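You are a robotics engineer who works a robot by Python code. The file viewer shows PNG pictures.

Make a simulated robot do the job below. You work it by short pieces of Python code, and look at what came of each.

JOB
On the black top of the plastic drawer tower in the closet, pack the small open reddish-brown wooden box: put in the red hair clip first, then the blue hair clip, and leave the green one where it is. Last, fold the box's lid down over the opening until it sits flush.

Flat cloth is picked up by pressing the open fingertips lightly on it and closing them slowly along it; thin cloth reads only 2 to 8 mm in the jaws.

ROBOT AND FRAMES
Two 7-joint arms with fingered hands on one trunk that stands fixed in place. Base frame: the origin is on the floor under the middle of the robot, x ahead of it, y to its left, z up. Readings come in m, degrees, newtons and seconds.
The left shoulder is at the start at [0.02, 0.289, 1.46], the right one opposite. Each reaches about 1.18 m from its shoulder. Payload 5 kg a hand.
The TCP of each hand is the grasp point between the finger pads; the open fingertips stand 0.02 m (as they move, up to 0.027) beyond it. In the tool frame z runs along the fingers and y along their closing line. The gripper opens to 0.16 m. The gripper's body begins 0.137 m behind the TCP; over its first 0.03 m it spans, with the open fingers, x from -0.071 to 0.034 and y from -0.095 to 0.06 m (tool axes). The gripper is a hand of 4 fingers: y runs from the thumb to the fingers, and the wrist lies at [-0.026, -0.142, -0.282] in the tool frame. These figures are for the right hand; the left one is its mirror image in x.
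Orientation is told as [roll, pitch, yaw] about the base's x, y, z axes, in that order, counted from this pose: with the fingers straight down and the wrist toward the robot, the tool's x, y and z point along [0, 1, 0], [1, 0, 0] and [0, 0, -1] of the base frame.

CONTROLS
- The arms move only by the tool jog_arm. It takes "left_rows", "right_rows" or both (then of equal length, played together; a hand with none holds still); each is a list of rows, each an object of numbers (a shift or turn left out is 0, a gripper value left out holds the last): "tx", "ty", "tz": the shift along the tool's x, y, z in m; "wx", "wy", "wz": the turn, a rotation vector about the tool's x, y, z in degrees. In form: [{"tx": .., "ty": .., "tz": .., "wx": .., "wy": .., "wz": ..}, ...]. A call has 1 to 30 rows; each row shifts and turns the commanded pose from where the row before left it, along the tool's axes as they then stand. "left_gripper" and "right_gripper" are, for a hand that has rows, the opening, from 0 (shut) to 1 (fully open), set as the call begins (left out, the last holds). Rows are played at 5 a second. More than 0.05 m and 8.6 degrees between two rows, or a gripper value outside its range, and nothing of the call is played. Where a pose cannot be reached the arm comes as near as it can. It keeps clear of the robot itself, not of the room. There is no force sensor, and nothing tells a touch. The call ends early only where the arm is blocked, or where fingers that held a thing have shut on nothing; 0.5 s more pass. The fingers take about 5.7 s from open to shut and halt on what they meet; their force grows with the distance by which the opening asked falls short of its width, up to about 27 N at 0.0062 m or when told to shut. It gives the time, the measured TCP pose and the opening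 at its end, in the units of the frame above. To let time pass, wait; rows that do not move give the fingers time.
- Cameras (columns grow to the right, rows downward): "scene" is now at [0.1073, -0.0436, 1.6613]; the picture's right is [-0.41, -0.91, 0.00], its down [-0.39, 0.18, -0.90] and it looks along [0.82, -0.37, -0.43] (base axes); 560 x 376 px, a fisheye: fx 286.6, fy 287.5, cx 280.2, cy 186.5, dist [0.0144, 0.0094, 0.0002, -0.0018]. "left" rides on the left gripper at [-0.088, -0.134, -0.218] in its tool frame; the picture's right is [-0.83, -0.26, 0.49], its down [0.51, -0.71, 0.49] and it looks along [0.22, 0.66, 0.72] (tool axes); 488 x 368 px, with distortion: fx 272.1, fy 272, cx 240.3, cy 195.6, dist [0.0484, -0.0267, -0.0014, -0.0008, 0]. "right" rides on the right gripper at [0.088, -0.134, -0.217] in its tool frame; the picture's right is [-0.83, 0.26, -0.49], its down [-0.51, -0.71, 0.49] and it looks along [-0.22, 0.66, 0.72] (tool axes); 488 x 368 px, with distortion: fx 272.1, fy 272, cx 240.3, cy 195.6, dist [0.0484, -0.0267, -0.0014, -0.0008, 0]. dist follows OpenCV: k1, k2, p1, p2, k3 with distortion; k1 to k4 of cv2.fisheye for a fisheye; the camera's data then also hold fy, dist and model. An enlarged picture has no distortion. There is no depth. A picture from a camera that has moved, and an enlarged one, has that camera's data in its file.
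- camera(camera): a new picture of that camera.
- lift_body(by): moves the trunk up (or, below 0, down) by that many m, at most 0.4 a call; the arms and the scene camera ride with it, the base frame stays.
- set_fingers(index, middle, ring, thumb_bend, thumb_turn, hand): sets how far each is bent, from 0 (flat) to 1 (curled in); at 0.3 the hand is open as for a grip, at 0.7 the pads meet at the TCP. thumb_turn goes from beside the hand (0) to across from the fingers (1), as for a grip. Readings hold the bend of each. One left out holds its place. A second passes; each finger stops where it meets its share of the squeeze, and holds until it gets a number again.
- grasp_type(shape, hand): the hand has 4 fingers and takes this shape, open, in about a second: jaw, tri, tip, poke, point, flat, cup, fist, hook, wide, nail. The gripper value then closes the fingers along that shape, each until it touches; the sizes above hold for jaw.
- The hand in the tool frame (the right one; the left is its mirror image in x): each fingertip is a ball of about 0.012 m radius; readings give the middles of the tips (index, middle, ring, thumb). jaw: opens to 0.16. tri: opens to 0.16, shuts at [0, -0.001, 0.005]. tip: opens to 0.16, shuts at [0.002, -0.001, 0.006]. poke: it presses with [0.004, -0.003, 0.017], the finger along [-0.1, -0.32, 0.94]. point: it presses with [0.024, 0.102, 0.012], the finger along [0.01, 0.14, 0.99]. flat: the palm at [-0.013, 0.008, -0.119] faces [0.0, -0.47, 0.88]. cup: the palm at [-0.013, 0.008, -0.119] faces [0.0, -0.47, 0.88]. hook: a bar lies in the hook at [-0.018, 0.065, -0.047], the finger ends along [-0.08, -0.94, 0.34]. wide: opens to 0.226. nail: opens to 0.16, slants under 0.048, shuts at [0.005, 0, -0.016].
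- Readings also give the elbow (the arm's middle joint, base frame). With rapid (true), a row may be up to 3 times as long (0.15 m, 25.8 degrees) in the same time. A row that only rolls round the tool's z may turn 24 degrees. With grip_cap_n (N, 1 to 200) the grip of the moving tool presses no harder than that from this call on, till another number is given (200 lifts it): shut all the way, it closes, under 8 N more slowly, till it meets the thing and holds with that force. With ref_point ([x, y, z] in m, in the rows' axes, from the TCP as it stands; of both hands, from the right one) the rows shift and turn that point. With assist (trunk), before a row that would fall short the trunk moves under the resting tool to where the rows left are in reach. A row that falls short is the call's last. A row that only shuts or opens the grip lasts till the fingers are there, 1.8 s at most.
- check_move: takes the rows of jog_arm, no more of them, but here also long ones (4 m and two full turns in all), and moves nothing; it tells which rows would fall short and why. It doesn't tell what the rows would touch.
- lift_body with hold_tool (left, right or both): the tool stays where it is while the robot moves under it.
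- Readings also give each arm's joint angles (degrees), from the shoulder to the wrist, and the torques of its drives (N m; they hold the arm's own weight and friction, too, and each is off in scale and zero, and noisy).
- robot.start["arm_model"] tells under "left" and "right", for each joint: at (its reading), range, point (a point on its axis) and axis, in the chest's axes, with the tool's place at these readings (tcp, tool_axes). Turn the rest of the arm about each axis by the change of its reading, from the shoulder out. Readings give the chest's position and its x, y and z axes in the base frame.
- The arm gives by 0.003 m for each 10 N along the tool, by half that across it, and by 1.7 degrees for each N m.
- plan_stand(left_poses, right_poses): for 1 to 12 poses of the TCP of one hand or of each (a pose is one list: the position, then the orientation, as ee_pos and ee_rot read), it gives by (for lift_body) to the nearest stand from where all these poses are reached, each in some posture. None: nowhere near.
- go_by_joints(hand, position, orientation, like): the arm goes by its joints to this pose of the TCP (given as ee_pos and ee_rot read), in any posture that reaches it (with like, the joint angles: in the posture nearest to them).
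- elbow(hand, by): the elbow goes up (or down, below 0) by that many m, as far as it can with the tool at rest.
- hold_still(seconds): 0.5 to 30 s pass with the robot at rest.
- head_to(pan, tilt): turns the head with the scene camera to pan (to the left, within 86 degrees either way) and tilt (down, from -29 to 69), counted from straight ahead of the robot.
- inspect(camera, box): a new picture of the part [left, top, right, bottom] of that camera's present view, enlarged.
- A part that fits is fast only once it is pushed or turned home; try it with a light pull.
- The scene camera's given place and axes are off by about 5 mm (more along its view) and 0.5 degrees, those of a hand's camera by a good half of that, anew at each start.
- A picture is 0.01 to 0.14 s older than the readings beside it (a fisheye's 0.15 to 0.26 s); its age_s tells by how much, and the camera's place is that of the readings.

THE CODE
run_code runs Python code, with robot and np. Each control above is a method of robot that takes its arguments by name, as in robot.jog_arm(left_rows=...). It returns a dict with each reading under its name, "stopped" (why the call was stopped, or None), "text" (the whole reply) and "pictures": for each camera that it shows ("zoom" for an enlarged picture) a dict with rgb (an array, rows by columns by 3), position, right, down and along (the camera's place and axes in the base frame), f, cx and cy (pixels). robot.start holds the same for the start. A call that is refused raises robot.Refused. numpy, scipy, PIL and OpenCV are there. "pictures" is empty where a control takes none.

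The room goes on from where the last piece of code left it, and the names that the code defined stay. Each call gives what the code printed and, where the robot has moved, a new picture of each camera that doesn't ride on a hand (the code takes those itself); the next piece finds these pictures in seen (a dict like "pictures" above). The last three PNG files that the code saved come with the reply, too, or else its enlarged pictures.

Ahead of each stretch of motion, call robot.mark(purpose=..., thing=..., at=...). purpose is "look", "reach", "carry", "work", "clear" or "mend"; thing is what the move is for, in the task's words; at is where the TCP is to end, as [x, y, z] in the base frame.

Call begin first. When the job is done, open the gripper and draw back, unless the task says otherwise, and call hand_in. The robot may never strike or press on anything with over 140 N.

Request:
begin()

```text
The code runs in /workdir/runs/start0.
t: 0.0
left_ee_pos: [0.6399, 0.0621, 1.2247]
left_ee_rot: [0.1, 0.2, 0.0]
left_gripper_width: 0.1597
left_shape: jaw
left_bend: [0.3, 0.3, 0.3, 0.3, 0.97]
left_fingertips: [[-0.0119, 0.0915, 0.0054], [0.0192, 0.0924, 0.0064], [0.048, 0.0934, 0.0004], [0.0001, -0.0927, 0.0019]]
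left_joint angles: [156.2, -21.6, 13.3, 117.0, 80.3, 1.6, -55.1]
left_joint torques: [32.84, 15.19, -5.97, -12.33, 0.39, 2.01, 0.0]
left_elbow: [0.2141, 0.1207, 1.8235]
right_ee_pos: [0.5695, -0.4206, 1.2192]
right_ee_rot: [0.1, 0.2, 0.1]
right_gripper_width: 0.1595
right_shape: jaw
right_bend: [0.3, 0.3, 0.3, 0.3, 0.97]
right_fingertips: [[0.0112, 0.0907, 0.0054], [-0.0184, 0.092, 0.006], [-0.0484, 0.0932, 0.0003], [0.0004, -0.0929, 0.0035]]
right_joint angles: [161.2, 17.4, -14.8, 129.7, -20.4, 8.0, -2.3]
right_joint torques: [31.52, -13.26, 5.77, -14.37, 0.26, 3.68, -0.11]
right_elbow: [0.1869, -0.43, 1.8499]
trunk travel left (down, up): [-0.462, 0.228]
chest position: [0.0079, -0.0035, 1.4594]
chest axes: [[1.0, 0.0002, -0.0062], [-0.0002, 1.0, 0.0026], [0.0062, -0.0026, 1.0]]
head pan, tilt: [-24.3, 25.0]
at 0 s; pictures: scene
```

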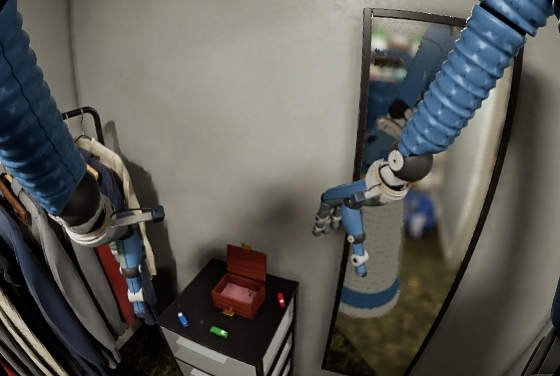

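```python
import json
from PIL import Image
def info(p): return {k:(v if k!='rgb' else v.shape) for k,v in p.items()}
print(robot.start.keys())
print(info(robot.start['pictures']['scene']))
print(robot.start['arm_model'])
r=robot.inspect(camera='scene',box=[150,230,320,376])
print(r['text']); 
z0=r['pictures']['zoom']; print(info(z0))
Image.fromarray(z0['rgb']).save('z0.png')
for c in ['left','right']:
    r=robot.camera(camera=c); p=r['pictures'][c]; print(info(p)); Image.fromarray(p['rgb']).resize((976,736),Image.LANCZOS).save(c+'0.png')
    globals()[c+'0']=p
```

```text
dict_keys(['stopped', 'text', 't', 'left_ee_pos', 'left_ee_rot', 'left_gripper_width', 'left_shape', 'left_bend', 'left_fingertips', 'left_joint angles', 'left_joint torques', 'left_elbow', 'right_ee_pos', 'right_ee_rot', 'right_gripper_width', 'right_shape', 'right_bend', 'right_fingertips', 'right_joint angles', 'right_joint torques', 'right_elbow', 'trunk travel left (down, up)', 'chest position', 'chest axes', 'head pan, tilt', 'pictures', 'arm_model'])
{'position': array([ 0.1073, -0.0436,  1.6613]), 'right': array([-4.107e-01, -9.118e-01,  1.000e-04]), 'down': array([-0.3907,  0.1758, -0.9036]), 'along': array([ 0.8238, -0.3711, -0.4284]), 'f': 286.6, 'cx': 280.2, 'cy': 186.5, 'fy': 287.5, 'dist': array([ 0.0144,  0.0094,  0.0002, -0.0018]), 'model': 'fisheye', 'age_s': 0.181, 'rgb': (376, 560, 3)}
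{'left': {'at': [156.2, -21.56, 13.32, 116.99, 80.28, 1.61, -55.15], 'range': [[-66.0, 170.0], [-23.0, 147.0], [-147.0, 147.0], [2.0, 144.0], [-164.0, 164.0], [-115.0, 115.0], [-172.0, 172.0]], 'point': [[0.011, 0.2121, 0.0004], [0.011, 0.2929, 0.0002], [0.0606, 0.2439, 0.1148], [0.2062, 0.1221, 0.3661], [0.3101, 0.1039, 0.2794], [0.4778, 0.0966, 0.0544], [0.5114, 0.0964, 0.0109]], 'axis': [[0.0, -1.0, 0.0026], [-0.9174, 0.0011, 0.3979], [-0.37, 0.3653, -0.8542], [0.3537, 0.9056, 0.2341], [-0.5976, 0.0263, 0.8014], [0.6495, -0.5701, 0.5031], [-0.6106, 0.0032, 0.792]], 'slides': [False, False, False, False, False, False, False], 'tcp': [0.6233, 0.0691, -0.2259], 'tool_axes': [[0.0006, 1.0, -0.0036], [0.9999, -0.0006, 0.011], [0.011, -0.0036, -0.9999]]}, 'right': {'at': [161.22, 17.43, -14.77, 129.73, -20.45, 8.04, -2.32], 'range': [[-66.0, 170.0], [-23.0, 147.0], [-147.0, 147.0], [2.0, 144.0], [-164.0, 164.0], [-115.0, 115.0], [-172.0, 172.0]], 'point': [[0.011, -0.2044, 0.0015], [0.011, -0.2852, 0.0018], [0.0514, -0.3251, 0.1233], [0.1768, -0.4266, 0.3938], [0.2699, -0.4397, 0.2947], [0.4086, -0.4391, 0.0507], [0.4422, -0.4393, 0.0072]], 'axis': [[0.0, -1.0, 0.0026], [0.9487, -0.0008, -0.3161], [0.3016, -0.2972, 0.9059], [0.3335, 0.923, 0.1918], [0.4942, 0.0021, -0.8693], [-0.032, -0.9993, -0.0206], [0.6109, -0.0033, -0.7917]], 'slides': [False, False, False, False, False, False, False], 'tcp': [0.5542, -0.4138, -0.2297], 'tool_axes': [[0.0, 1.0, -0.0041], [0.9999, 0.0, 0.0114], [0.0114, -0.0041, -0.9999]]}}
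2.65 times; it has an f, cx and cy of its own
{'position': array([ 0.1073, -0.0436,  1.6613]), 'right': array([-4.107e-01, -9.118e-01,  1.000e-04]), 'down': array([-0.3907,  0.1758, -0.9036]), 'along': array([ 0.8238, -0.3711, -0.4284]), 'f': 760.6, 'cx': 436.1, 'cy': -94.8, 'age_s': 0.181, 'rgb': (560, 560, 3)}
{'position': array([ 0.506 , -0.0267,  1.4427]), 'right': array([-0.2589, -0.8339, -0.4874]), 'down': array([-0.7095,  0.5066, -0.4899]), 'along': array([ 0.6554,  0.219 , -0.7229]), 'f': 272.1, 'cx': 240.3, 'cy': 195.6, 'fy': 272.0, 'dist': array([ 0.0484, -0.0267, -0.0014, -0.0008,  0.    ]), 'model': 'radial', 'age_s': 0.038, 'rgb': (368, 488, 3)}
{'position': array([ 0.4375, -0.3309,  1.4376]), 'right': array([ 0.2584, -0.8348,  0.4862]), 'down': array([-0.7095, -0.5056, -0.491 ]), 'along': array([ 0.6556, -0.218 , -0.7228]), 'f': 272.1, 'cx': 240.3, 'cy': 195.6, 'fy': 272.0, 'dist': array([ 0.0484, -0.0267, -0.0014, -0.0008,  0.    ]), 'model': 'radial', 'age_s': 0.028, 'rgb': (368, 488, 3)}
at 0 s; pictures: z0.png, left0.png, right0.png
```

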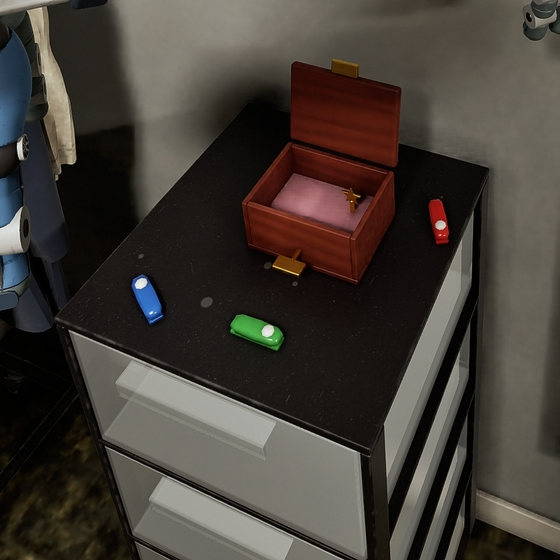

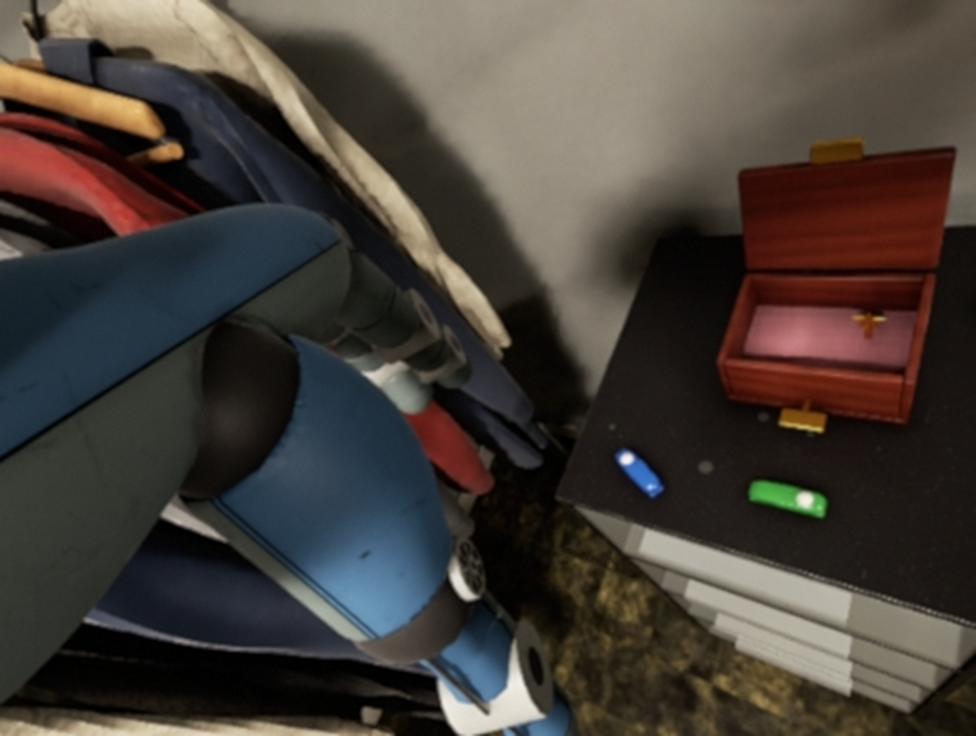

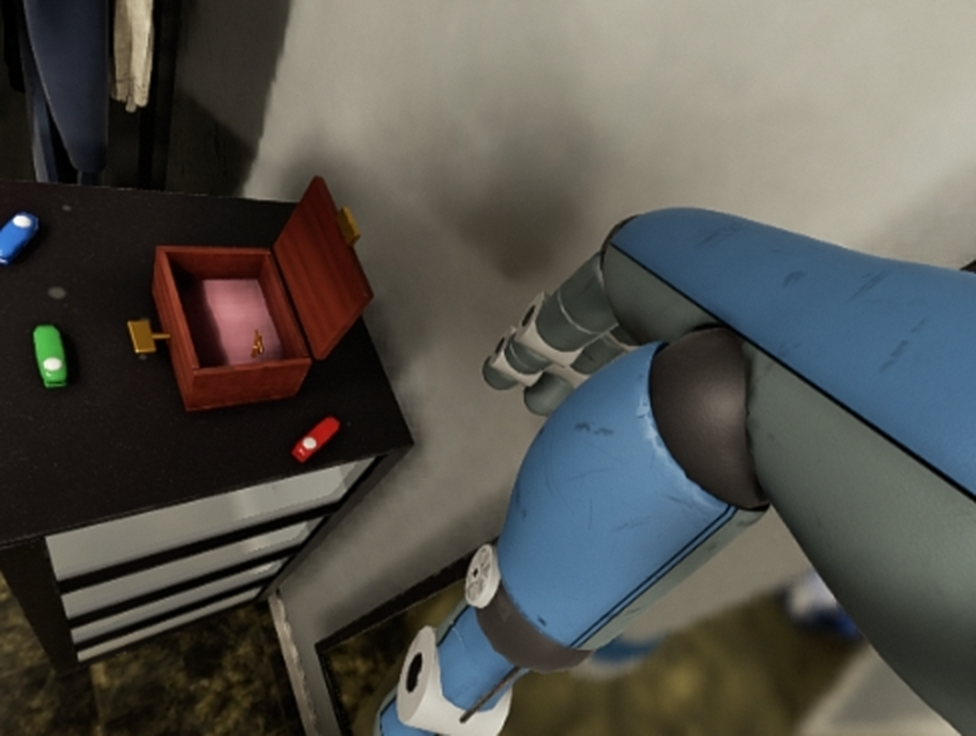

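```python
import cv2
def zoom(cam,box,name=None,scale=1):
    r=robot.inspect(camera=cam,box=box); p=r['pictures']['zoom']
    if name:
        im=Image.fromarray(p['rgb'])
        if scale!=1: im=im.resize((int(im.width*scale),int(im.height*scale)),Image.LANCZOS)
        im.save(name+'.png')
    print(name,r['text'],p['rgb'].shape,p['f'],p['cx'],p['cy'])
    return p
zs=zoom('scene',[200,238,296,334],'zs',2)
zl=zoom('left',[340,60,488,225],'zl',2)
zr=zoom('right',[50,80,210,240],'zr',2)
```

```text
zs 4.94 times; it has an f, cx and cy of its own (560, 560, 3) 1416.3 459.8 -256.5
zl 2.29 times; it has an f, cx and cy of its own (372, 488, 3) 622.3 -88.0 305.3
zr 2.34 times; it has an f, cx and cy of its own (372, 488, 3) 637.9 498.0 268.2
at 0 s; pictures: zs.png, zl.png, zr.png
```

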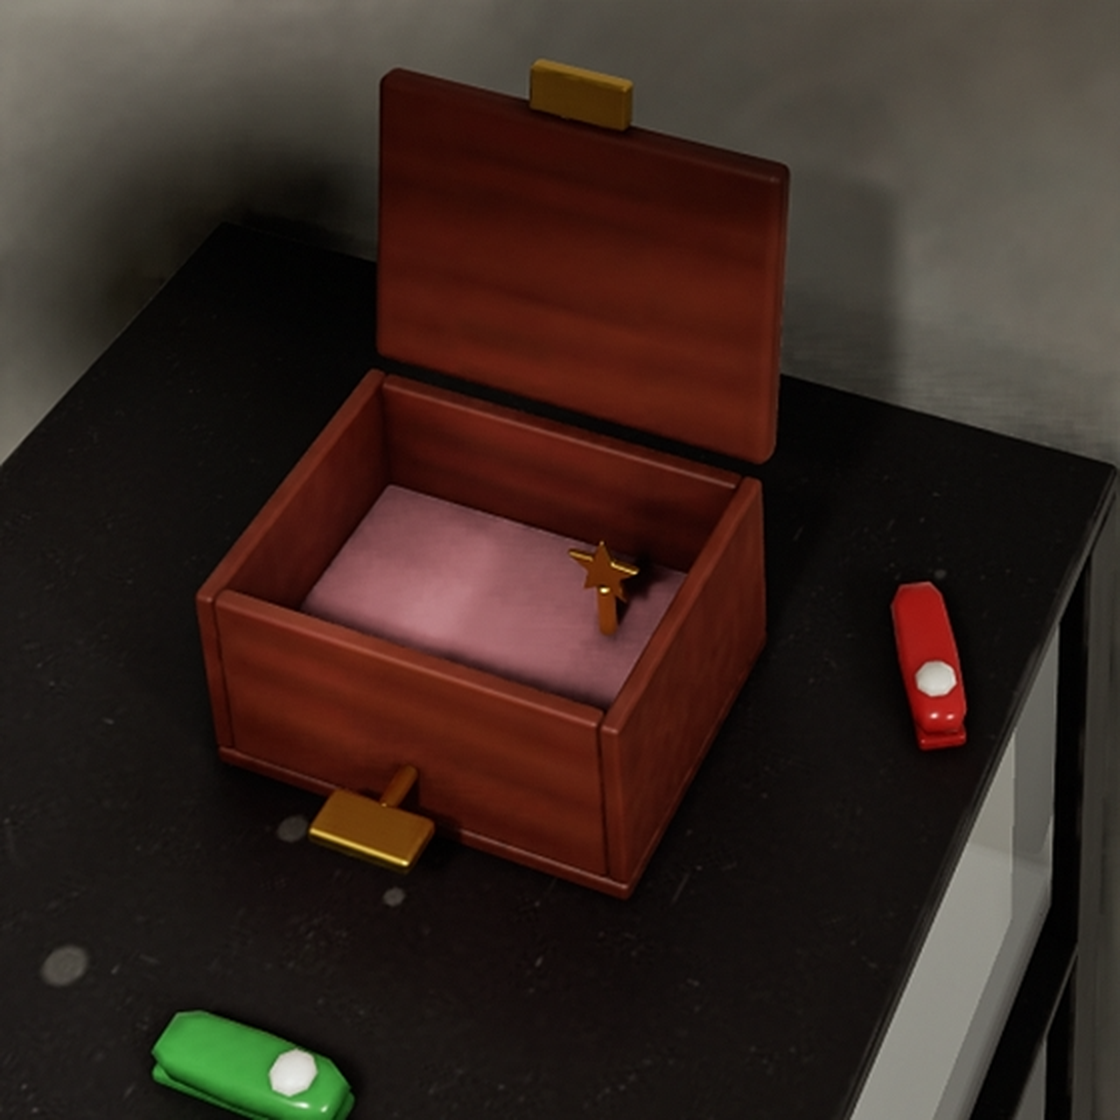

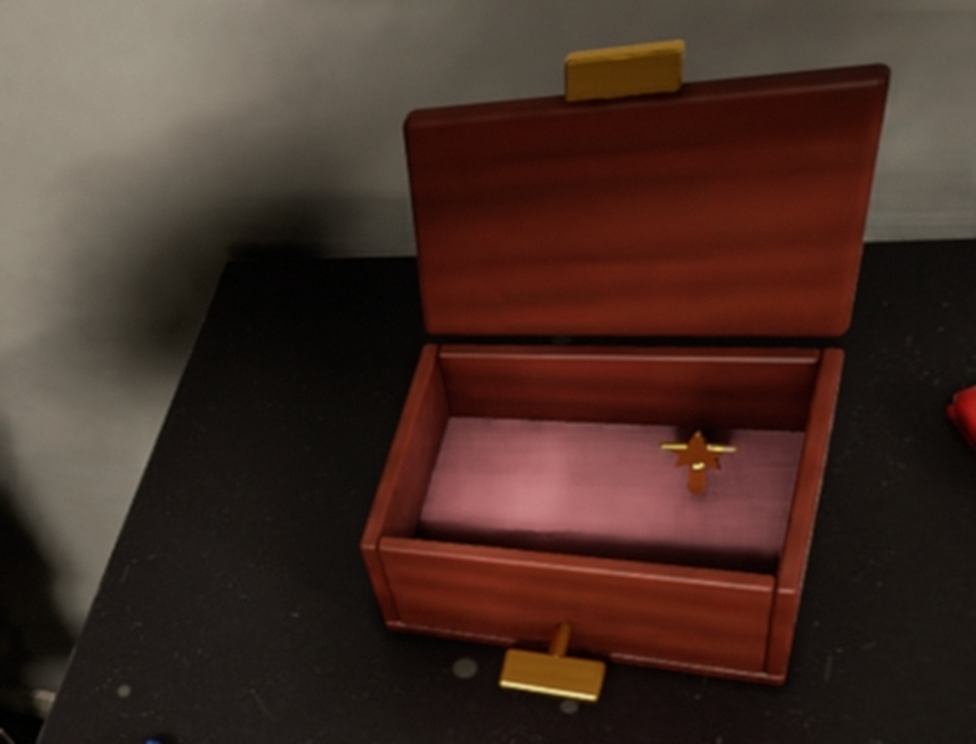

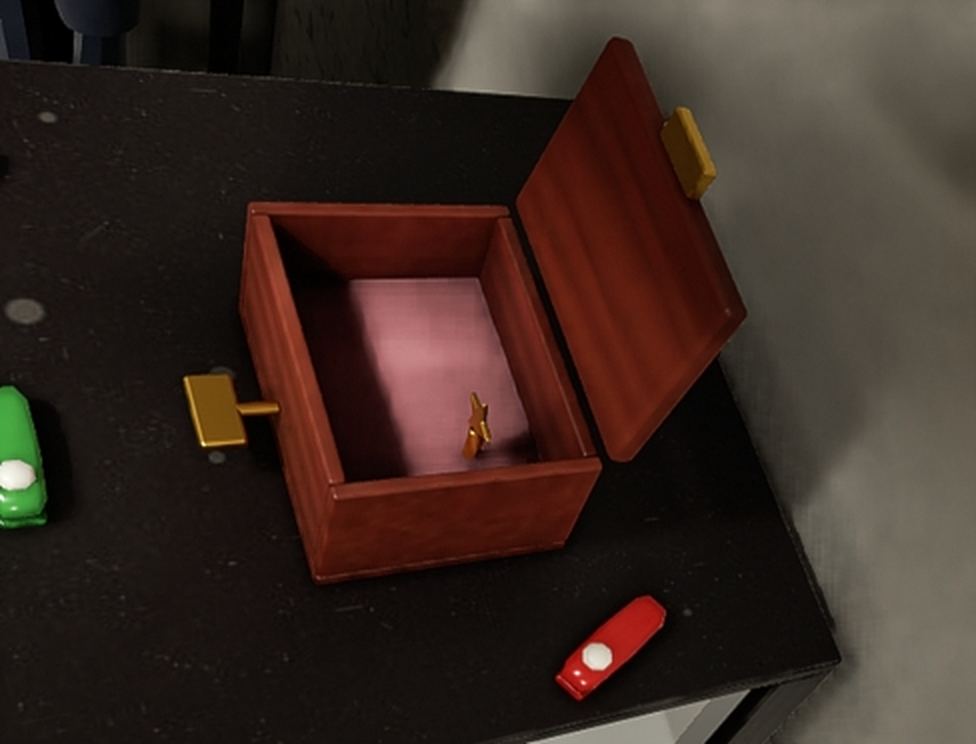

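```python
np.set_printoptions(precision=4,suppress=True,linewidth=160)
def ray(p,u,v,s=1):
    u=(u+.5)/s-.5; v=(v+.5)/s-.5
    if 'dist' in p:
        K=np.array([[p['f'],0,p['cx']],[0,p['fy'],p['cy']],[0,0,1]])
        pt=np.array([[[u,v]]],float)
        x,y=(cv2.fisheye.undistortPoints(pt,K,np.array(p['dist'])) if p['model']=='fisheye' else cv2.undistortPoints(pt,K,np.array(p['dist'])))[0,0]
    else:
        x=(u-p['cx'])/p['f']; y=(v-p['cy'])/p['f']
    d=p['along']+x*p['right']+y*p['down']
    return np.array(p['position']),d/np.linalg.norm(d)
def proj(p,X,s=1):
    X=np.atleast_2d(X)-p['position']
    c=np.stack([X@p['right'],X@p['down'],X@p['along']],1)
    if 'dist' in p:
        K=np.array([[p['f'],0,p['cx']],[0,p['fy'],p['cy']],[0,0,1]])
        if p['model']=='fisheye': uv=cv2.fisheye.projectPoints(c[None],np.zeros(3),np.zeros(3),K,np.array(p['dist']))[0].reshape(-1,2)
        else: uv=cv2.projectPoints(c,np.zeros(3),np.zeros(3),K,np.array(p['dist']))[0].reshape(-1,2)
    else:
        uv=np.stack([p['cx']+p['f']*c[:,0]/c[:,2],p['cy']+p['f']*c[:,1]/c[:,2]],1)
    return (uv+.5)*s-.5
def tri(rays):
    A=np.zeros((3,3));b=np.zeros(3)
    for o,d in rays:
        M=np.eye(3)-np.outer(d,d);A+=M;b+=M@o
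    X=np.linalg.solve(A,b)
    return X,np.array([np.linalg.norm(np.cross(X-o,d)) for o,d in rays])
def onz(p,u,v,z,s=1):
    o,d=ray(p,u,v,s); return o+d*(z-o[2])/d[2]
pts={
'rimFL':[(198,596),(362,545),(248,204)],
'rimFR':[(620,730),(799,591),(331,498)],
'rimBR':[(762,480),(843,350),(601,465)],
'rimBL':[(372,369),(425,344),(507,207)],
'botFR':[(630,897),(785,685),(316,583)],
'lidTL':[(385,75),(406,117),(614,39)],
'lidTR':[(785,172),(888,72),(738,315)],
'star':[(603,572),(698,455),(479,420)],
'starbase':[(608,630),(697,490),(469,454)],
'keyFL':[(309,832),(501,684),(184,377)],
'keyFR':[(411,868),(598,699),(201,447)],
'floorBL':[(391,485),(450,417),(478,279)],
'spot':[(394,897),(569,706),(217,457)],
}
P={}
for k,v in pts.items():
    X,e=tri([ray(p,*uv,2) for p,uv in zip([zs,zl,zr],v)]);P[k]=X
    X2,e2=tri([ray(p,*uv,2) for p,uv in zip([zl,zr],v[1:])])
    print(k,X,e,X2,e2)
print(tri([ray(zs,936,678,2),ray(zr,597,656,2)]))
zsb=zoom('scene',[165,295,235,350],'zsb',2)
zlb=zoom('left',[295,210,365,262],'zlb',2)
zrr=zoom('right',[125,195,195,247],'zrr',2)
```

```text
rimFL [ 0.8137 -0.1112  0.9557] [0.0063 0.0064 0.0014] [ 0.8091 -0.1144  0.9661] [0.0019 0.0019]
rimFR [ 0.707  -0.2162  0.9583] [0.006  0.0062 0.0015] [ 0.7047 -0.2173  0.968 ] [0.002 0.002]
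rimBR [ 0.7841 -0.2922  0.9583] [0.006  0.005  0.0018] [ 0.7817 -0.2925  0.9664] [0.0011 0.0011]
rimBL [ 0.8912 -0.1878  0.956 ] [0.0065 0.0057 0.0012] [ 0.887  -0.1899  0.9644] [0.0015 0.0015]
botFR [ 0.7082 -0.2165  0.8835] [0.0061 0.0058 0.0022] [ 0.7055 -0.2177  0.8955] [0.001 0.001]
lidTL [ 0.9038 -0.2051  1.0686] [0.0059 0.0056 0.0006] [ 0.9013 -0.2071  1.0734] [0.0023 0.0023]
lidTR [ 0.8027 -0.3107  1.0665] [0.0055 0.0045 0.001 ] [ 0.8015 -0.3116  1.0709] [0.0014 0.0014]
star [ 0.7851 -0.2366  0.9398] [0.0064 0.0053 0.0022] [ 0.782  -0.2378  0.9492] [0.0006 0.0006]
starbase [ 0.7859 -0.2373  0.9122] [0.0064 0.0057 0.0017] [ 0.7826 -0.2386  0.9223] [0.0012 0.0012]
keyFL [ 0.7506 -0.1279  0.9102] [0.0065 0.0064 0.0022] [ 0.7466 -0.131   0.9227] [0.0013 0.0013]
keyFR [ 0.7254 -0.153   0.9102] [0.0065 0.0065 0.0023] [ 0.7221 -0.1554  0.9228] [0.0017 0.0017]
floorBL [ 0.8818 -0.1881  0.91  ] [0.0063 0.0058 0.0013] [ 0.8773 -0.1899  0.9196] [0.0015 0.0015]
spot [ 0.7418 -0.1499  0.8793] [0.0063 0.0064 0.002 ] [ 0.7381 -0.1525  0.8922] [0.0015 0.0015]
(array([ 0.742 , -0.3341,  0.8832]), array([0.0017, 0.0017]))
zsb 6.30 times; it has an f, cx and cy of its own (560, 560, 3) 1806.1 860.8 -688.9
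zlb 7.05 times; it has an f, cx and cy of its own (372, 488, 3) 1917.6 -384.2 -97.9
zrr 7.06 times; it has an f, cx and cy of its own (372, 488, 3) 1919.9 806.4 7.3
at 0 s; pictures: zsb.png, zlb.png, zrr.png
```

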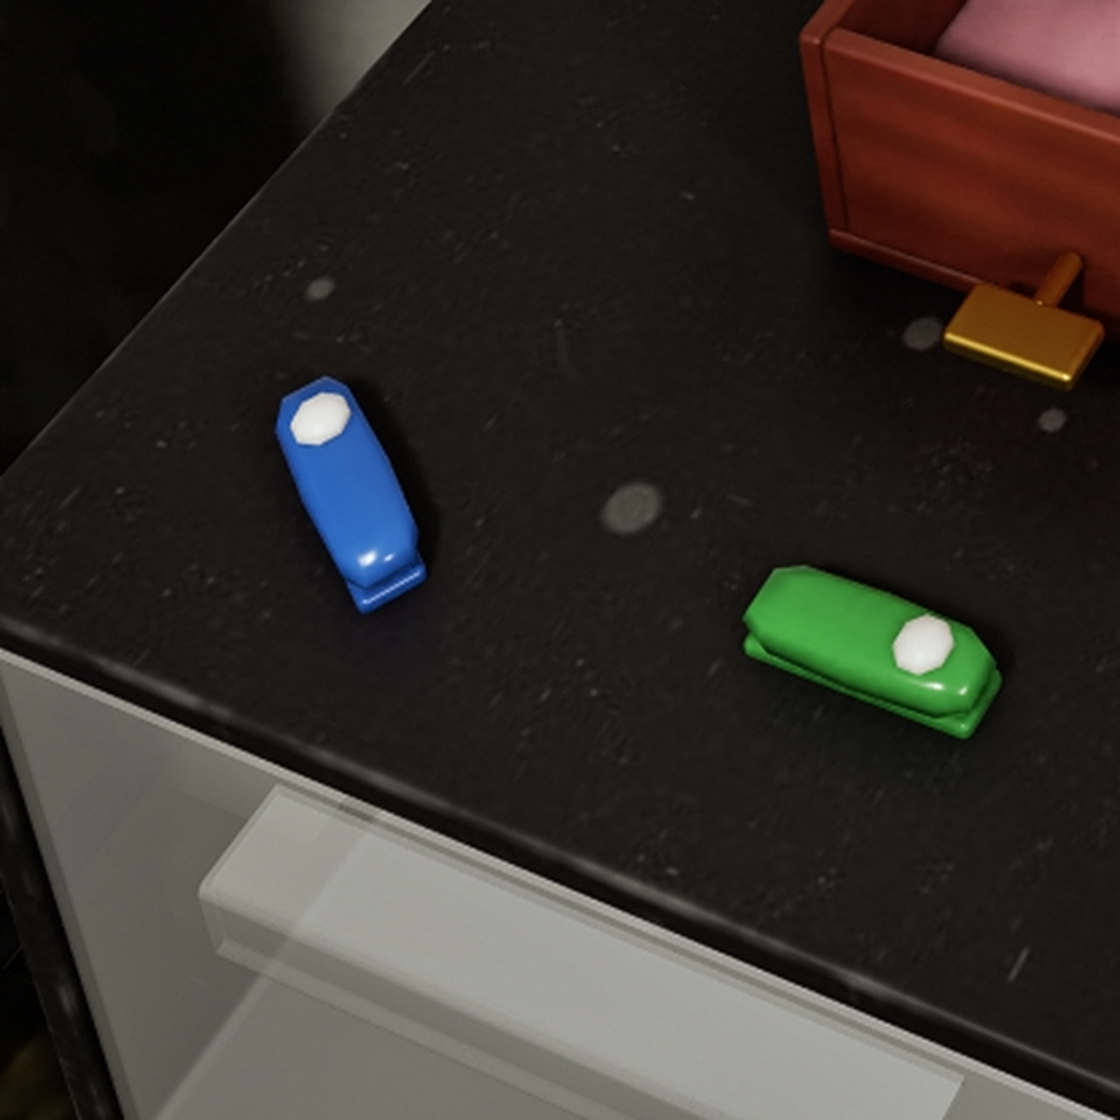

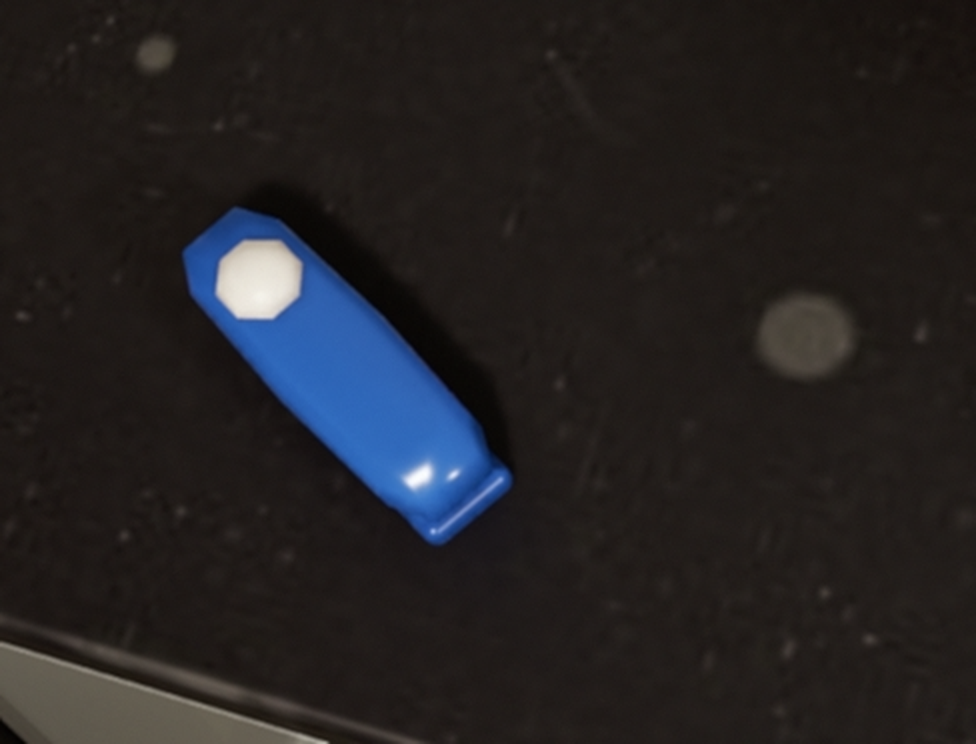

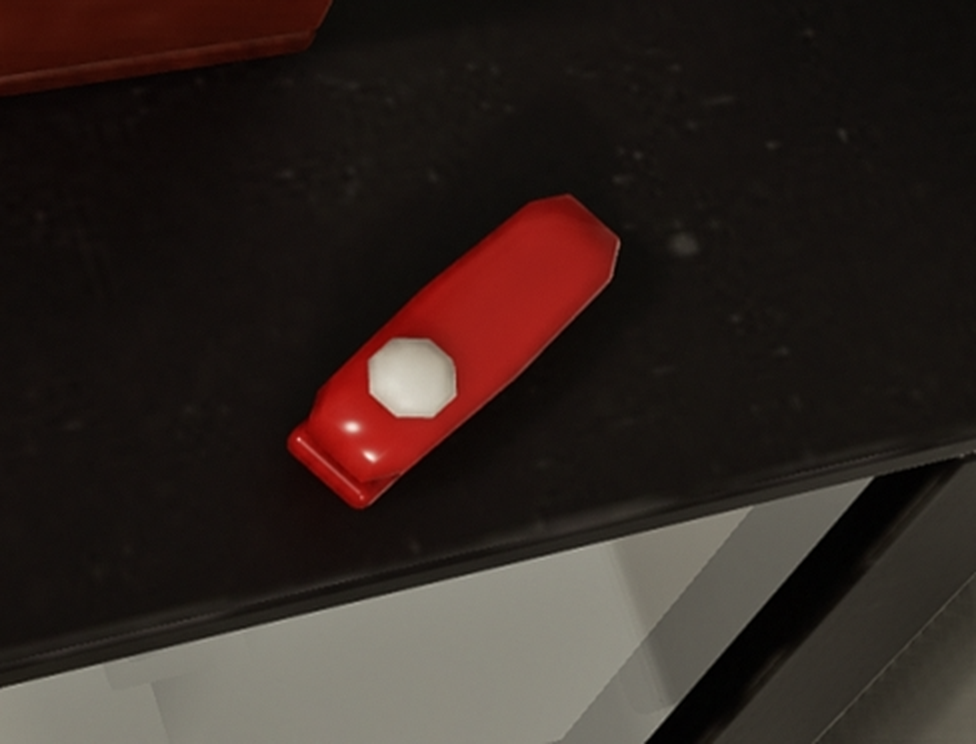

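```python
zrg=zoom('right',[0,90,110,200],'zrg',2)
zlg=zoom('left',[270,195,430,275],'zlg',2)
zsh=zoom('scene',[300,150,440,290],'zsh',2)
```

```text
zrg 3.44 times; it has an f, cx and cy of its own (372, 488, 3) 934.7 864.8 356.7
zlg 3.10 times; it has an f, cx and cy of its own (372, 488, 3) 844.6 -92.2 64.1
zsh 3.37 times; it has an f, cx and cy of its own (560, 560, 3) 965.0 -67.5 145.9
at 0 s; pictures: zrg.png, zlg.png, zsh.png
```

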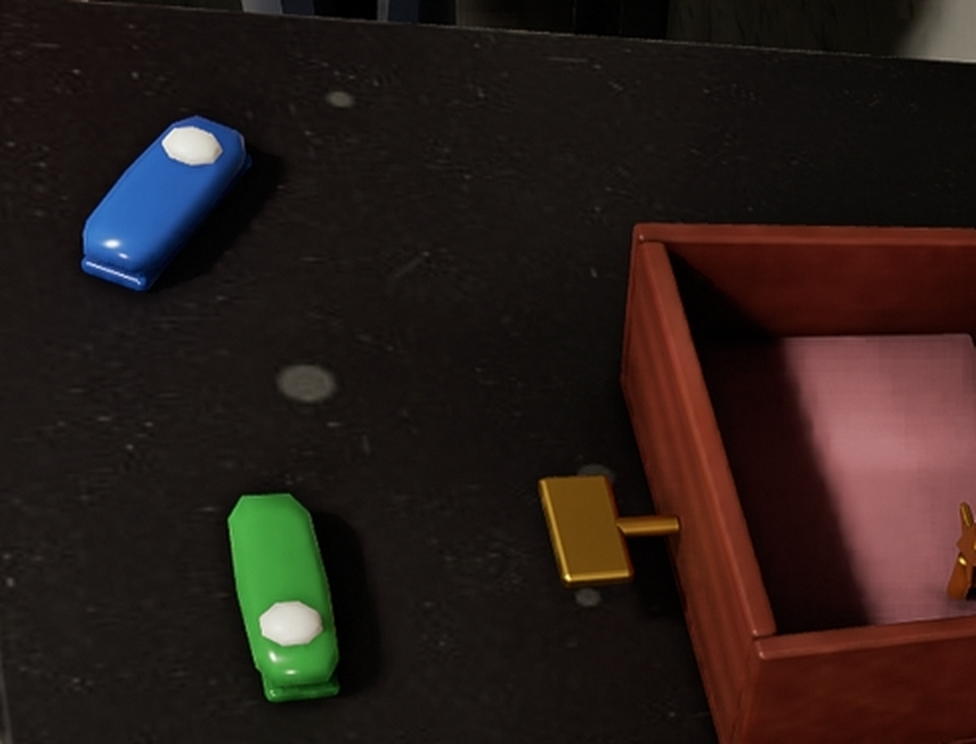

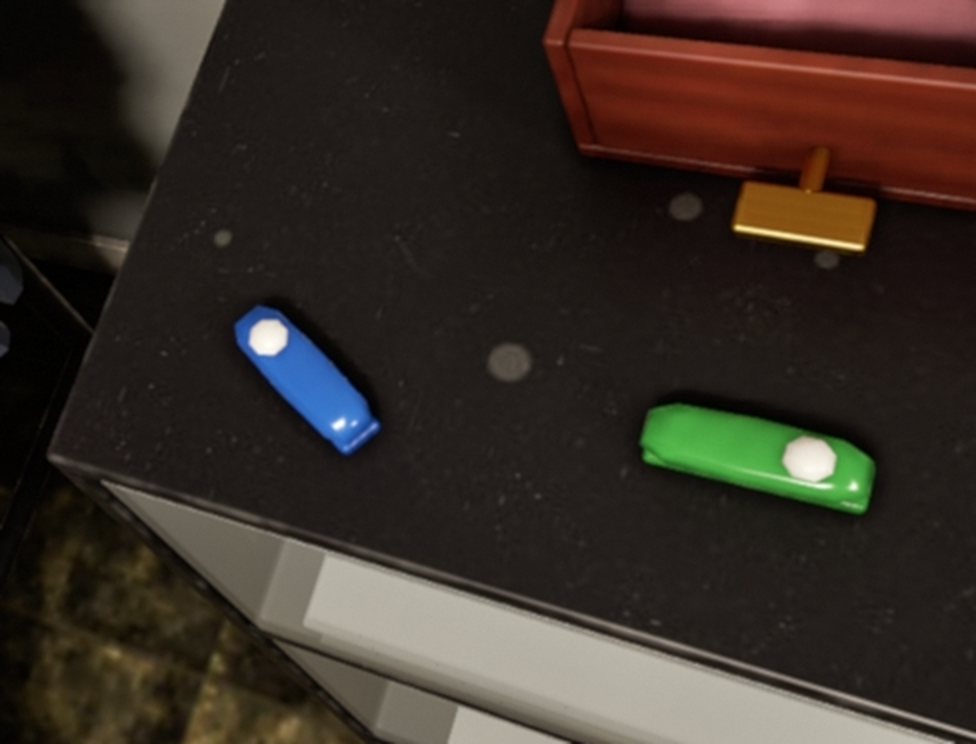

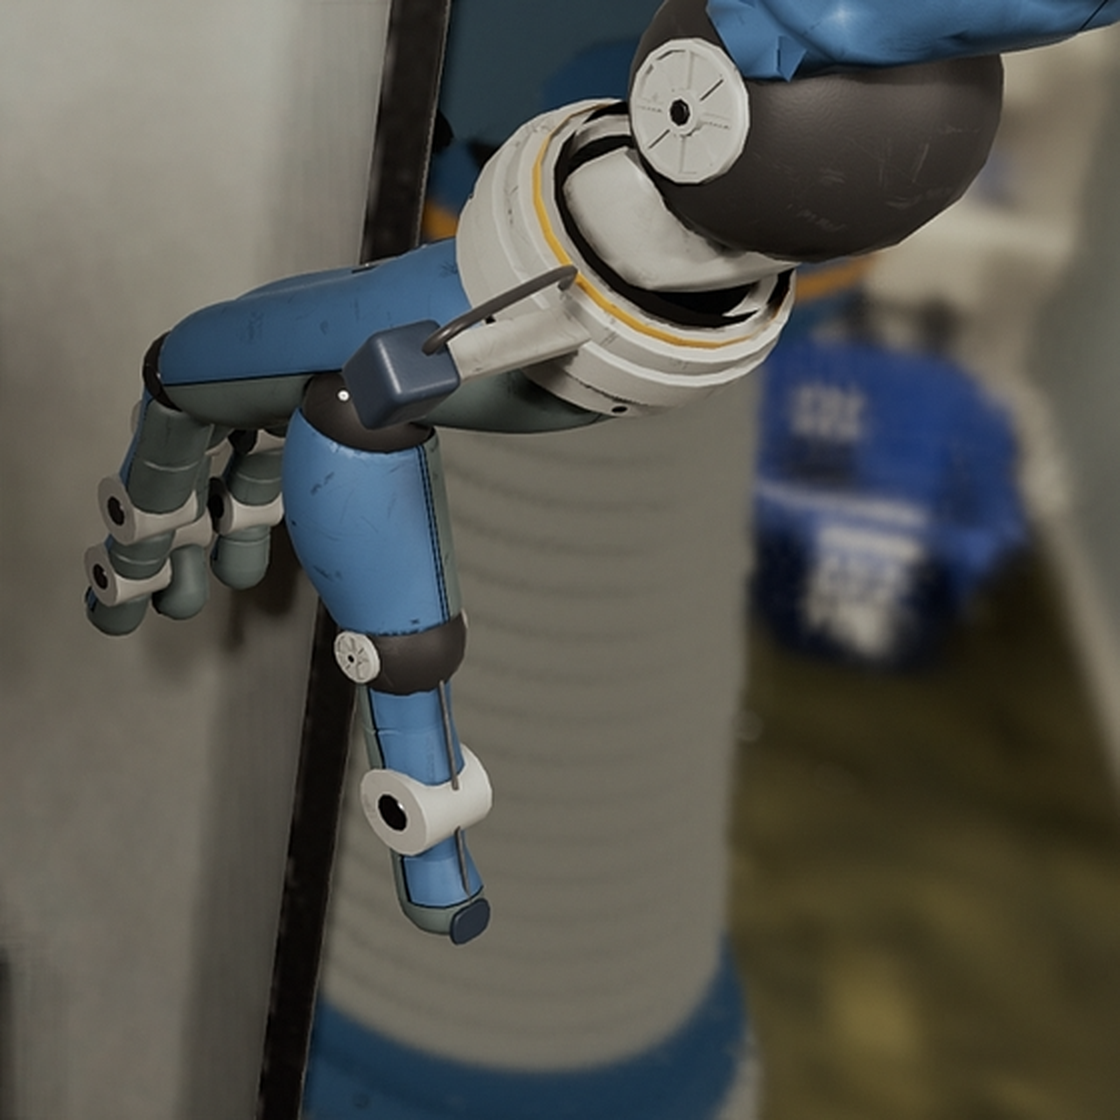

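```python
from scipy.optimize import least_squares
from scipy.spatial.transform import Rotation as Rot, Slerp
OBS=[]  # (cam, pic, name, u, v, scale, sigma_px)
def ob(cam,p,s,d,sg=2.0):
    for k,uv in d.items(): OBS.append((cam,p,k,uv[0],uv[1],s,sg))
for k,v in pts.items():
    for c,p,uv in zip(['scene','left','right'],[zs,zl,zr],v):
        ob(c,p,2,{('T_s1' if k=='spot' else k):uv},1.5 if k=='spot' else 4)
ob('scene',zs,2,{'redgem':(936,678),'T_big':(65,966),'T_red':(939,574),'greengem':(293,1072)},1.5)
ob('scene',zsb,2,{'bluegem':(320,418),'T_big':(632,508),'T_blue':(320,289),'greengem':(922,645),'T_s1':(1051,420)},2)
ob('left',zlg,2,{'bluegem':(268,337),'T_big':(509,362),'T_blue':(223,238),'greengem':(809,459),'T_s1':(826,259)},1.5)
ob('right',zrg,2,{'bluegem':(192,146),'T_big':(306,384),'T_blue':(340,99),'greengem':(291,623),'T_s1':(587,597)},1.5)
ob('right',zrr,2,{'redgem':(412,378),'T_red':(683,244)},3)
ob('scene',z0,1,{'T_cFL':(55,320),'T_cBR':(490,167),'T_cBL':(250,103)},1.5)
ob('left',zlg,2,{'T_cFL':(48,457)},4); ob('left',zl,2,{'T_cBL':(227,262)},4); ob('right',zr,2,{'T_cBR':(840,660)},4)
CAMS=['scene','left','right']
def corr(p,e):
    R=np.stack([p['right'],p['down'],p['along']],1)
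    R2=R@Rot.from_rotvec(e[3:]).as_matrix()
    q=dict(p); q['position']=p['position']+R@e[:3]; q['right'],q['down'],q['along']=R2.T
    return q
FIX={}
def bundle(verbose=True):
    global E,P,ZT
    names=sorted({o[2] for o in OBS if o[2] not in FIX})
    X0=[tri([ray(o[1],o[3],o[4],o[5]) for o in OBS if o[2]==n])[0] for n in names]
    views=sorted({(o[0],)+tuple(np.round(o[1]['position'],3)) for o in OBS})
    vi=[views.index((o[0],)+tuple(np.round(o[1]['position'],3))) for o in OBS]
    n0=20+3*len(names)
    def f(x):
        e={c:x[6*i:6*i+6] for i,c in enumerate(CAMS)}
        X=dict(zip(names,x[20:n0].reshape(-1,3))); X.update(FIX); ve=x[n0:].reshape(-1,6)
        r=[e['scene']/np.array([.004,.004,.007,.006,.006,.006]),e['left']/np.array([.0022,.0022,.0035,.0035,.0035,.0035]),e['right']/np.array([.0022,.0022,.0035,.0035,.0035,.0035]),(ve/np.array([.0005]*3+[.001]*3)).ravel()]
        for (c,p,k,u,v,s,sg),j in zip(OBS,vi):
            r.append((proj(corr(p,e[c]+ve[j]),X[k],s)[0]-[u,v])/sg)
        for k in names:
            if k.startswith('T_'): r.append([(X[k][2]-x[18])/.0005])
            if k.startswith('rim'): r.append([(X[k][2]-x[19])/.001])
        return np.concatenate(r)
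    s=least_squares(f,np.r_[np.zeros(18),.888,.962,np.ravel(X0),np.zeros(6*len(views))],x_scale=.001)
    sd=np.sqrt(np.diag(np.linalg.inv(s.jac.T@s.jac)))
    E={c:s.x[6*i:6*i+6] for i,c in enumerate(CAMS)}; P=dict(zip(names,s.x[20:n0].reshape(-1,3))); ZT=s.x[18]
    print('rms',np.sqrt(np.mean(s.fun**2)),'max',np.abs(s.fun).max(),'ZT',s.x[18],sd[18],'rim',s.x[19]); print(E)
    if verbose:
        for i,n in enumerate(names): print(n,P[n],sd[20+3*i:23+3*i])
bundle()
c=corr(zrr,E['right'])
print('red base corners',onz(c,288,440,ZT+.002,2),onz(c,360,509,ZT+.002,2))
for z in (.010,.013): print('red far',onz(c,569,195,ZT+z,2),onz(c,620,240,ZT+z,2),'sides',onz(c,420,290,ZT+z-.003,2),onz(c,514,378,ZT+z-.003,2))
c=corr(zlb,E['left'])
print('blue base',onz(c,436,546,ZT+.002,2),onz(c,514,480,ZT+.002,2))
for z in (.010,.013): print('blue far',onz(c,183,254,ZT+z,2),onz(c,237,207,ZT+z,2),'sides',onz(c,278,400,ZT+z-.003,2),onz(c,378,315,ZT+z-.003,2))
c=corr(z0,E['scene']); print('FR corner',onz(c,367,452,ZT),'skirting',onz(c,478,516,0),onz(c,559,546,0))
```

```text
rms 0.28992060341315634 max 1.1598983662323645 ZT 0.8857072463716033 0.0071725546353000194 rim 0.9612095671570472
{'scene': array([ 0.0014, -0.0025,  0.0081,  0.0027,  0.0021,  0.0014]), 'left': array([-0.0008,  0.0016,  0.0005, -0.0004, -0.    ,  0.0026]), 'right': array([ 0.0007,  0.0002,  0.0001,  0.0009,  0.001 , -0.0022])}
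T_big [ 0.7579 -0.0542  0.8857] [0.0046 0.0025 0.0072]
T_blue [0.8539 0.0078 0.8858] [0.0056 0.003  0.0072]
T_cBL [ 1.0803 -0.1702  0.8857] [0.0085 0.003  0.0072]
T_cBR [ 0.8084 -0.4431  0.8857] [0.0055 0.0041 0.0072]
T_cFL [0.8068 0.1028 0.8857] [0.0053 0.004  0.0072]
T_red [ 0.7881 -0.3612  0.8857] [0.005  0.003  0.0072]
T_s1 [ 0.7402 -0.1516  0.8857] [0.0044 0.0021 0.0071]
bluegem [0.7995 0.0099 0.9022] [0.0051 0.003  0.0071]
botFR [ 0.7074 -0.2179  0.8888] [0.0044 0.0023 0.0075]
floorBL [ 0.8801 -0.1898  0.9147] [0.0067 0.0024 0.0078]
greengem [ 0.6828 -0.1082  0.9017] [0.0038 0.0022 0.0068]
keyFL [ 0.7491 -0.1299  0.9159] [0.0048 0.0023 0.0072]
keyFR [ 0.7243 -0.1548  0.9156] [0.0045 0.0022 0.0072]
lidTL [ 0.9036 -0.207   1.0705] [0.0064 0.0023 0.0056]
lidTR [ 0.8034 -0.3123  1.0678] [0.0051 0.0027 0.0054]
redgem [ 0.7335 -0.3349  0.9023] [0.0045 0.0027 0.0072]
rimBL [ 0.8887 -0.1894  0.9611] [0.006  0.0023 0.0064]
rimBR [ 0.7838 -0.2935  0.9612] [0.0049 0.0026 0.0064]
rimFL [ 0.8115 -0.1134  0.9612] [0.0052 0.0023 0.0064]
rimFR [ 0.707  -0.2177  0.9614] [0.0041 0.0022 0.0064]
star [ 0.7842 -0.2379  0.9437] [0.0052 0.0024 0.007 ]
starbase [ 0.7849 -0.2386  0.9166] [0.0053 0.0024 0.0074]
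red base corners [ 0.7221 -0.324   0.8877] [ 0.7177 -0.3384  0.8877]
red far [ 0.779  -0.3412  0.8957] [ 0.7763 -0.3517  0.8957] sides [ 0.7526 -0.329   0.8927] [ 0.747  -0.3482  0.8927]
red far [ 0.7772 -0.3411  0.8987] [ 0.7745 -0.3516  0.8987] sides [ 0.7509 -0.329   0.8957] [ 0.7453 -0.3482  0.8957]
blue base [0.7544 0.007  0.8877] [ 0.7579 -0.0077  0.8877]
blue far [0.8128 0.0188 0.8957] [0.8156 0.0078 0.8957] sides [0.7846 0.0168 0.8927] [ 0.7893 -0.0027  0.8927]
blue far [0.8111 0.0185 0.8987] [0.8139 0.0077 0.8987] sides [0.7831 0.0166 0.8957] [ 0.7877 -0.0028  0.8957]
FR corner [ 0.5335 -0.1665  0.8857] skirting [ 0.8198 -0.455   0.    ] [ 0.7158 -0.5685  0.    ]
at 0 s; pictures: none, as the robot has not moved
```

```python
R0=np.array([[0,1,0],[1,0,0],[0,0,-1]],float).T
def Rm(rpy): return Rot.from_euler('xyz',rpy,degrees=True).as_matrix()@R0
def rpy(R): return Rot.from_matrix(R@R0.T).as_euler('xyz',degrees=True)
def Rt(yaw,lx=0,ly=0):
    # lx: the hand's top leans toward tool +x ; ly: the top leans toward tool +y
    return Rm([0,0,yaw])@Rot.from_rotvec([0,-lx,0],degrees=True).as_matrix()@Rot.from_rotvec([ly,0,0],degrees=True).as_matrix()
print(Rt(0,20,0)@[0,0,-1],Rt(0,0,20)@[0,0,-1])
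S=robot.start
CMD={h:(np.array(S[h+'_ee_pos']),Rm(S[h+'_ee_rot'])) for h in ['left','right']}
def path(start,wps,v=0.035,w=7.0,blend=0.03,ease=True,n=None):
    ps=[start[0]]+[np.array(a,float) for a,_ in wps]; Rs=[start[1]]+[b for _,b in wps]
    c=[max(np.linalg.norm(ps[i+1]-ps[i])/v,np.degrees(Rot.from_matrix(Rs[i].T@Rs[i+1]).magnitude())/w,1e-6) for i in range(len(wps))]
    t=np.r_[0,np.cumsum(c)]; T=t[-1]; sl=Slerp(t,Rot.from_matrix(Rs)); ps=np.array(ps)
    N=n or max(1,int(np.ceil(T*(1.3 if ease else 1))))
    u=np.arange(1,N+1)/N
    if ease:
        a=.23; vm=1/(1-a)
        u=np.where(u<a,vm*u*u/(2*a),np.where(u>1-a,1-vm*(1-u)**2/(2*a),vm*(u-a/2)))
    out=[]
    for s in np.clip(u*T,0,T):
        h=min(blend/v,s,T-s); ss=np.clip(s+np.linspace(-h,h,11),0,T)
        out.append((np.array([np.interp(ss,t,ps[:,k]).mean() for k in range(3)]),sl(ss).mean().as_matrix()))
    return out
def rows_of(start,poses):
    p,R=start; rows=[]
    for q,Q in poses:
        d=R.T@(q-p); w=Rot.from_matrix(R.T@Q).as_rotvec(degrees=True)
        rows.append(dict(zip(['tx','ty','tz','wx','wy','wz'],map(float,np.r_[d,w])))); p,R=q,Q
    return rows
def show(r,h):
    print('t',r['t'],'stopped',r['stopped'])
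    for k in ['ee_pos','ee_rot','gripper_width','bend','fingertips','joint angles','joint torques','elbow']: print(' ',k,np.array(r[h+'_'+k]).tolist())
    print('  cmd',CMD[h][0],rpy(CMD[h][1]),'err',np.array(r[h+'_ee_pos'])-CMD[h][0],'chest',r['chest position'])
def play(h,poses,grip=None,**kw):
    global LAST
    a={h+'_rows':rows_of(CMD[h],poses)}
    if grip is not None: a[h+'_gripper']=grip
    r=robot.jog_arm(**a,**kw); LAST=r
    CMD[h]=poses[-1]
    if r['stopped']: print(r['text'])
    show(r,h); return r
def check(h,poses,start=None):
    r=robot.check_move(**{h+'_rows':rows_of(start or CMD[h],poses)}); print(r['text']); return r
Rg=Rt(74,22,-8)
g=np.array([.7485,-.339,.886])
pre=g-Rg[:,2]*.13
print(pre,rpy(Rg),'wrist',g+Rg@[-.026,-.142,-.282])
r=check('right',[(pre,Rg),(g,Rg),(pre,Rg),(np.array([.79,-.19,1.0]),Rt(45,22,0)),(np.array([.79,-.19,.915]),Rt(45,22,0)),(np.array([.78,-.18,1.0]),Rt(45,22,0)),(np.array([.785,.007,.98]),Rt(104,15,0)),(np.array([.785,.007,.886]),Rt(104,15,0))])
print(r.keys())
```

```text
[0.     0.342  0.9397] [0.342  0.     0.9397]
[ 0.6972 -0.3431  1.0054] [-22.1953  -7.4141  77.0137] wrist [ 0.6287 -0.4917  1.1363]
every row is in reach
right fingertips at the last pose, as now bent (base frame): [[0.755, 0.094, 0.88], [0.783, 0.102, 0.887], [0.808, 0.109, 0.9], [0.808, -0.082, 0.885]]
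dict_keys(['stopped', 'text', 'every row is in reach', 'right fingertips at the last pose, as now bent (base frame)', 'pictures'])
at 0 s; pictures: scene
```

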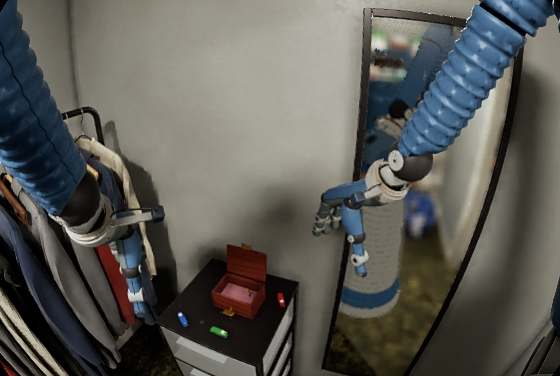

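```python
bdir=np.array([.712,-.702,0]); ldir=np.array([.702,.712,0])
m,e=tri([ray(corr(S['pictures']['scene'],E['scene']),323,369),ray(corr(right0,E['right']),317,645,2)])
print('mirror corner',m,e,m@bdir)
robot.mark(purpose='reach',thing='red hair clip',at=g.tolist())
r=robot.grasp_type(shape='nail',hand='right'); show(r,'right'); print(r['text'])
zsh=zoom('scene',[300,160,420,280],'zsh',2)
```

```text
mirror corner [ 0.6983 -0.5461  0.3009] [0.0032 0.0032] 0.8805097256462995
t 0.9 stopped None
  ee_pos [0.5681, -0.4186, 1.2202]
  ee_rot [0.0, 0.2, 0.1]
  gripper_width 0.1602
  bend [0.3, 0.9, 0.94, 0.3, 0.97]
  fingertips [[-0.0004, 0.0927, 0.0037], [-0.0161, -0.0054, -0.0663], [-0.0451, -0.011, -0.0845], [0.0004, -0.0929, 0.0035]]
  joint angles [161.3, 17.3, -14.8, 129.8, -20.4, 8.0, -2.3]
  joint torques [29.75, -12.41, 5.01, -14.58, 0.37, 3.43, -0.11]
  elbow [0.1869, -0.43, 1.8499]
  cmd [ 0.5695 -0.4206  1.2192] [0.1 0.2 0.1] err [-0.0014  0.002   0.001 ] chest [0.0077, -0.0033, 1.4595]
t: 0.9
left_ee_pos: [0.6396, 0.0622, 1.2249]
left_ee_rot: [0.2, 0.3, 0.0]
left_gripper_width: 0.1597
left_shape: jaw
left_bend: [0.3, 0.3, 0.3, 0.3, 0.97]
left_fingertips: [[-0.0119, 0.0915, 0.0054], [0.0192, 0.0924, 0.0064], [0.048, 0.0934, 0.0004], [0.0001, -0.0927, 0.0019]]
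left_joint angles: [156.5, -23.0, 12.4, 116.9, 81.2, 0.0, -55.2]
left_joint torques: [33.44, 14.22, -7.14, -12.54, 0.62, 1.74, 0.06]
left_elbow: [0.2136, 0.1041, 1.821]
right_ee_pos: [0.5681, -0.4186, 1.2202]
right_ee_rot: [0.0, 0.2, 0.1]
right_gripper_width: 0.1602
right_shape: nail
right_bend: [0.3, 0.9, 0.94, 0.3, 0.97]
right_fingertips: [[-0.0004, 0.0927, 0.0037], [-0.0161, -0.0054, -0.0663], [-0.0451, -0.011, -0.0845], [0.0004, -0.0929, 0.0035]]
right_joint angles: [161.3, 17.3, -14.8, 129.8, -20.4, 8.0, -2.3]
right_joint torques: [29.75, -12.41, 5.01, -14.58, 0.37, 3.43, -0.11]
right_elbow: [0.1869, -0.43, 1.8499]
trunk travel left (down, up): [-0.462, 0.228]
chest position: [0.0077, -0.0033, 1.4595]
chest axes: [[1.0, 0.0, -0.006], [0.0, 1.0, 0.0025], [0.006, -0.0025, 1.0]]
head pan, tilt: [-24.3, 25.0]
zsh 4.08 times; it has an f, cx and cy of its own (560, 560, 3) 1169.2 -81.2 124.6
at 1 s; pictures: scene, zsh.png
```

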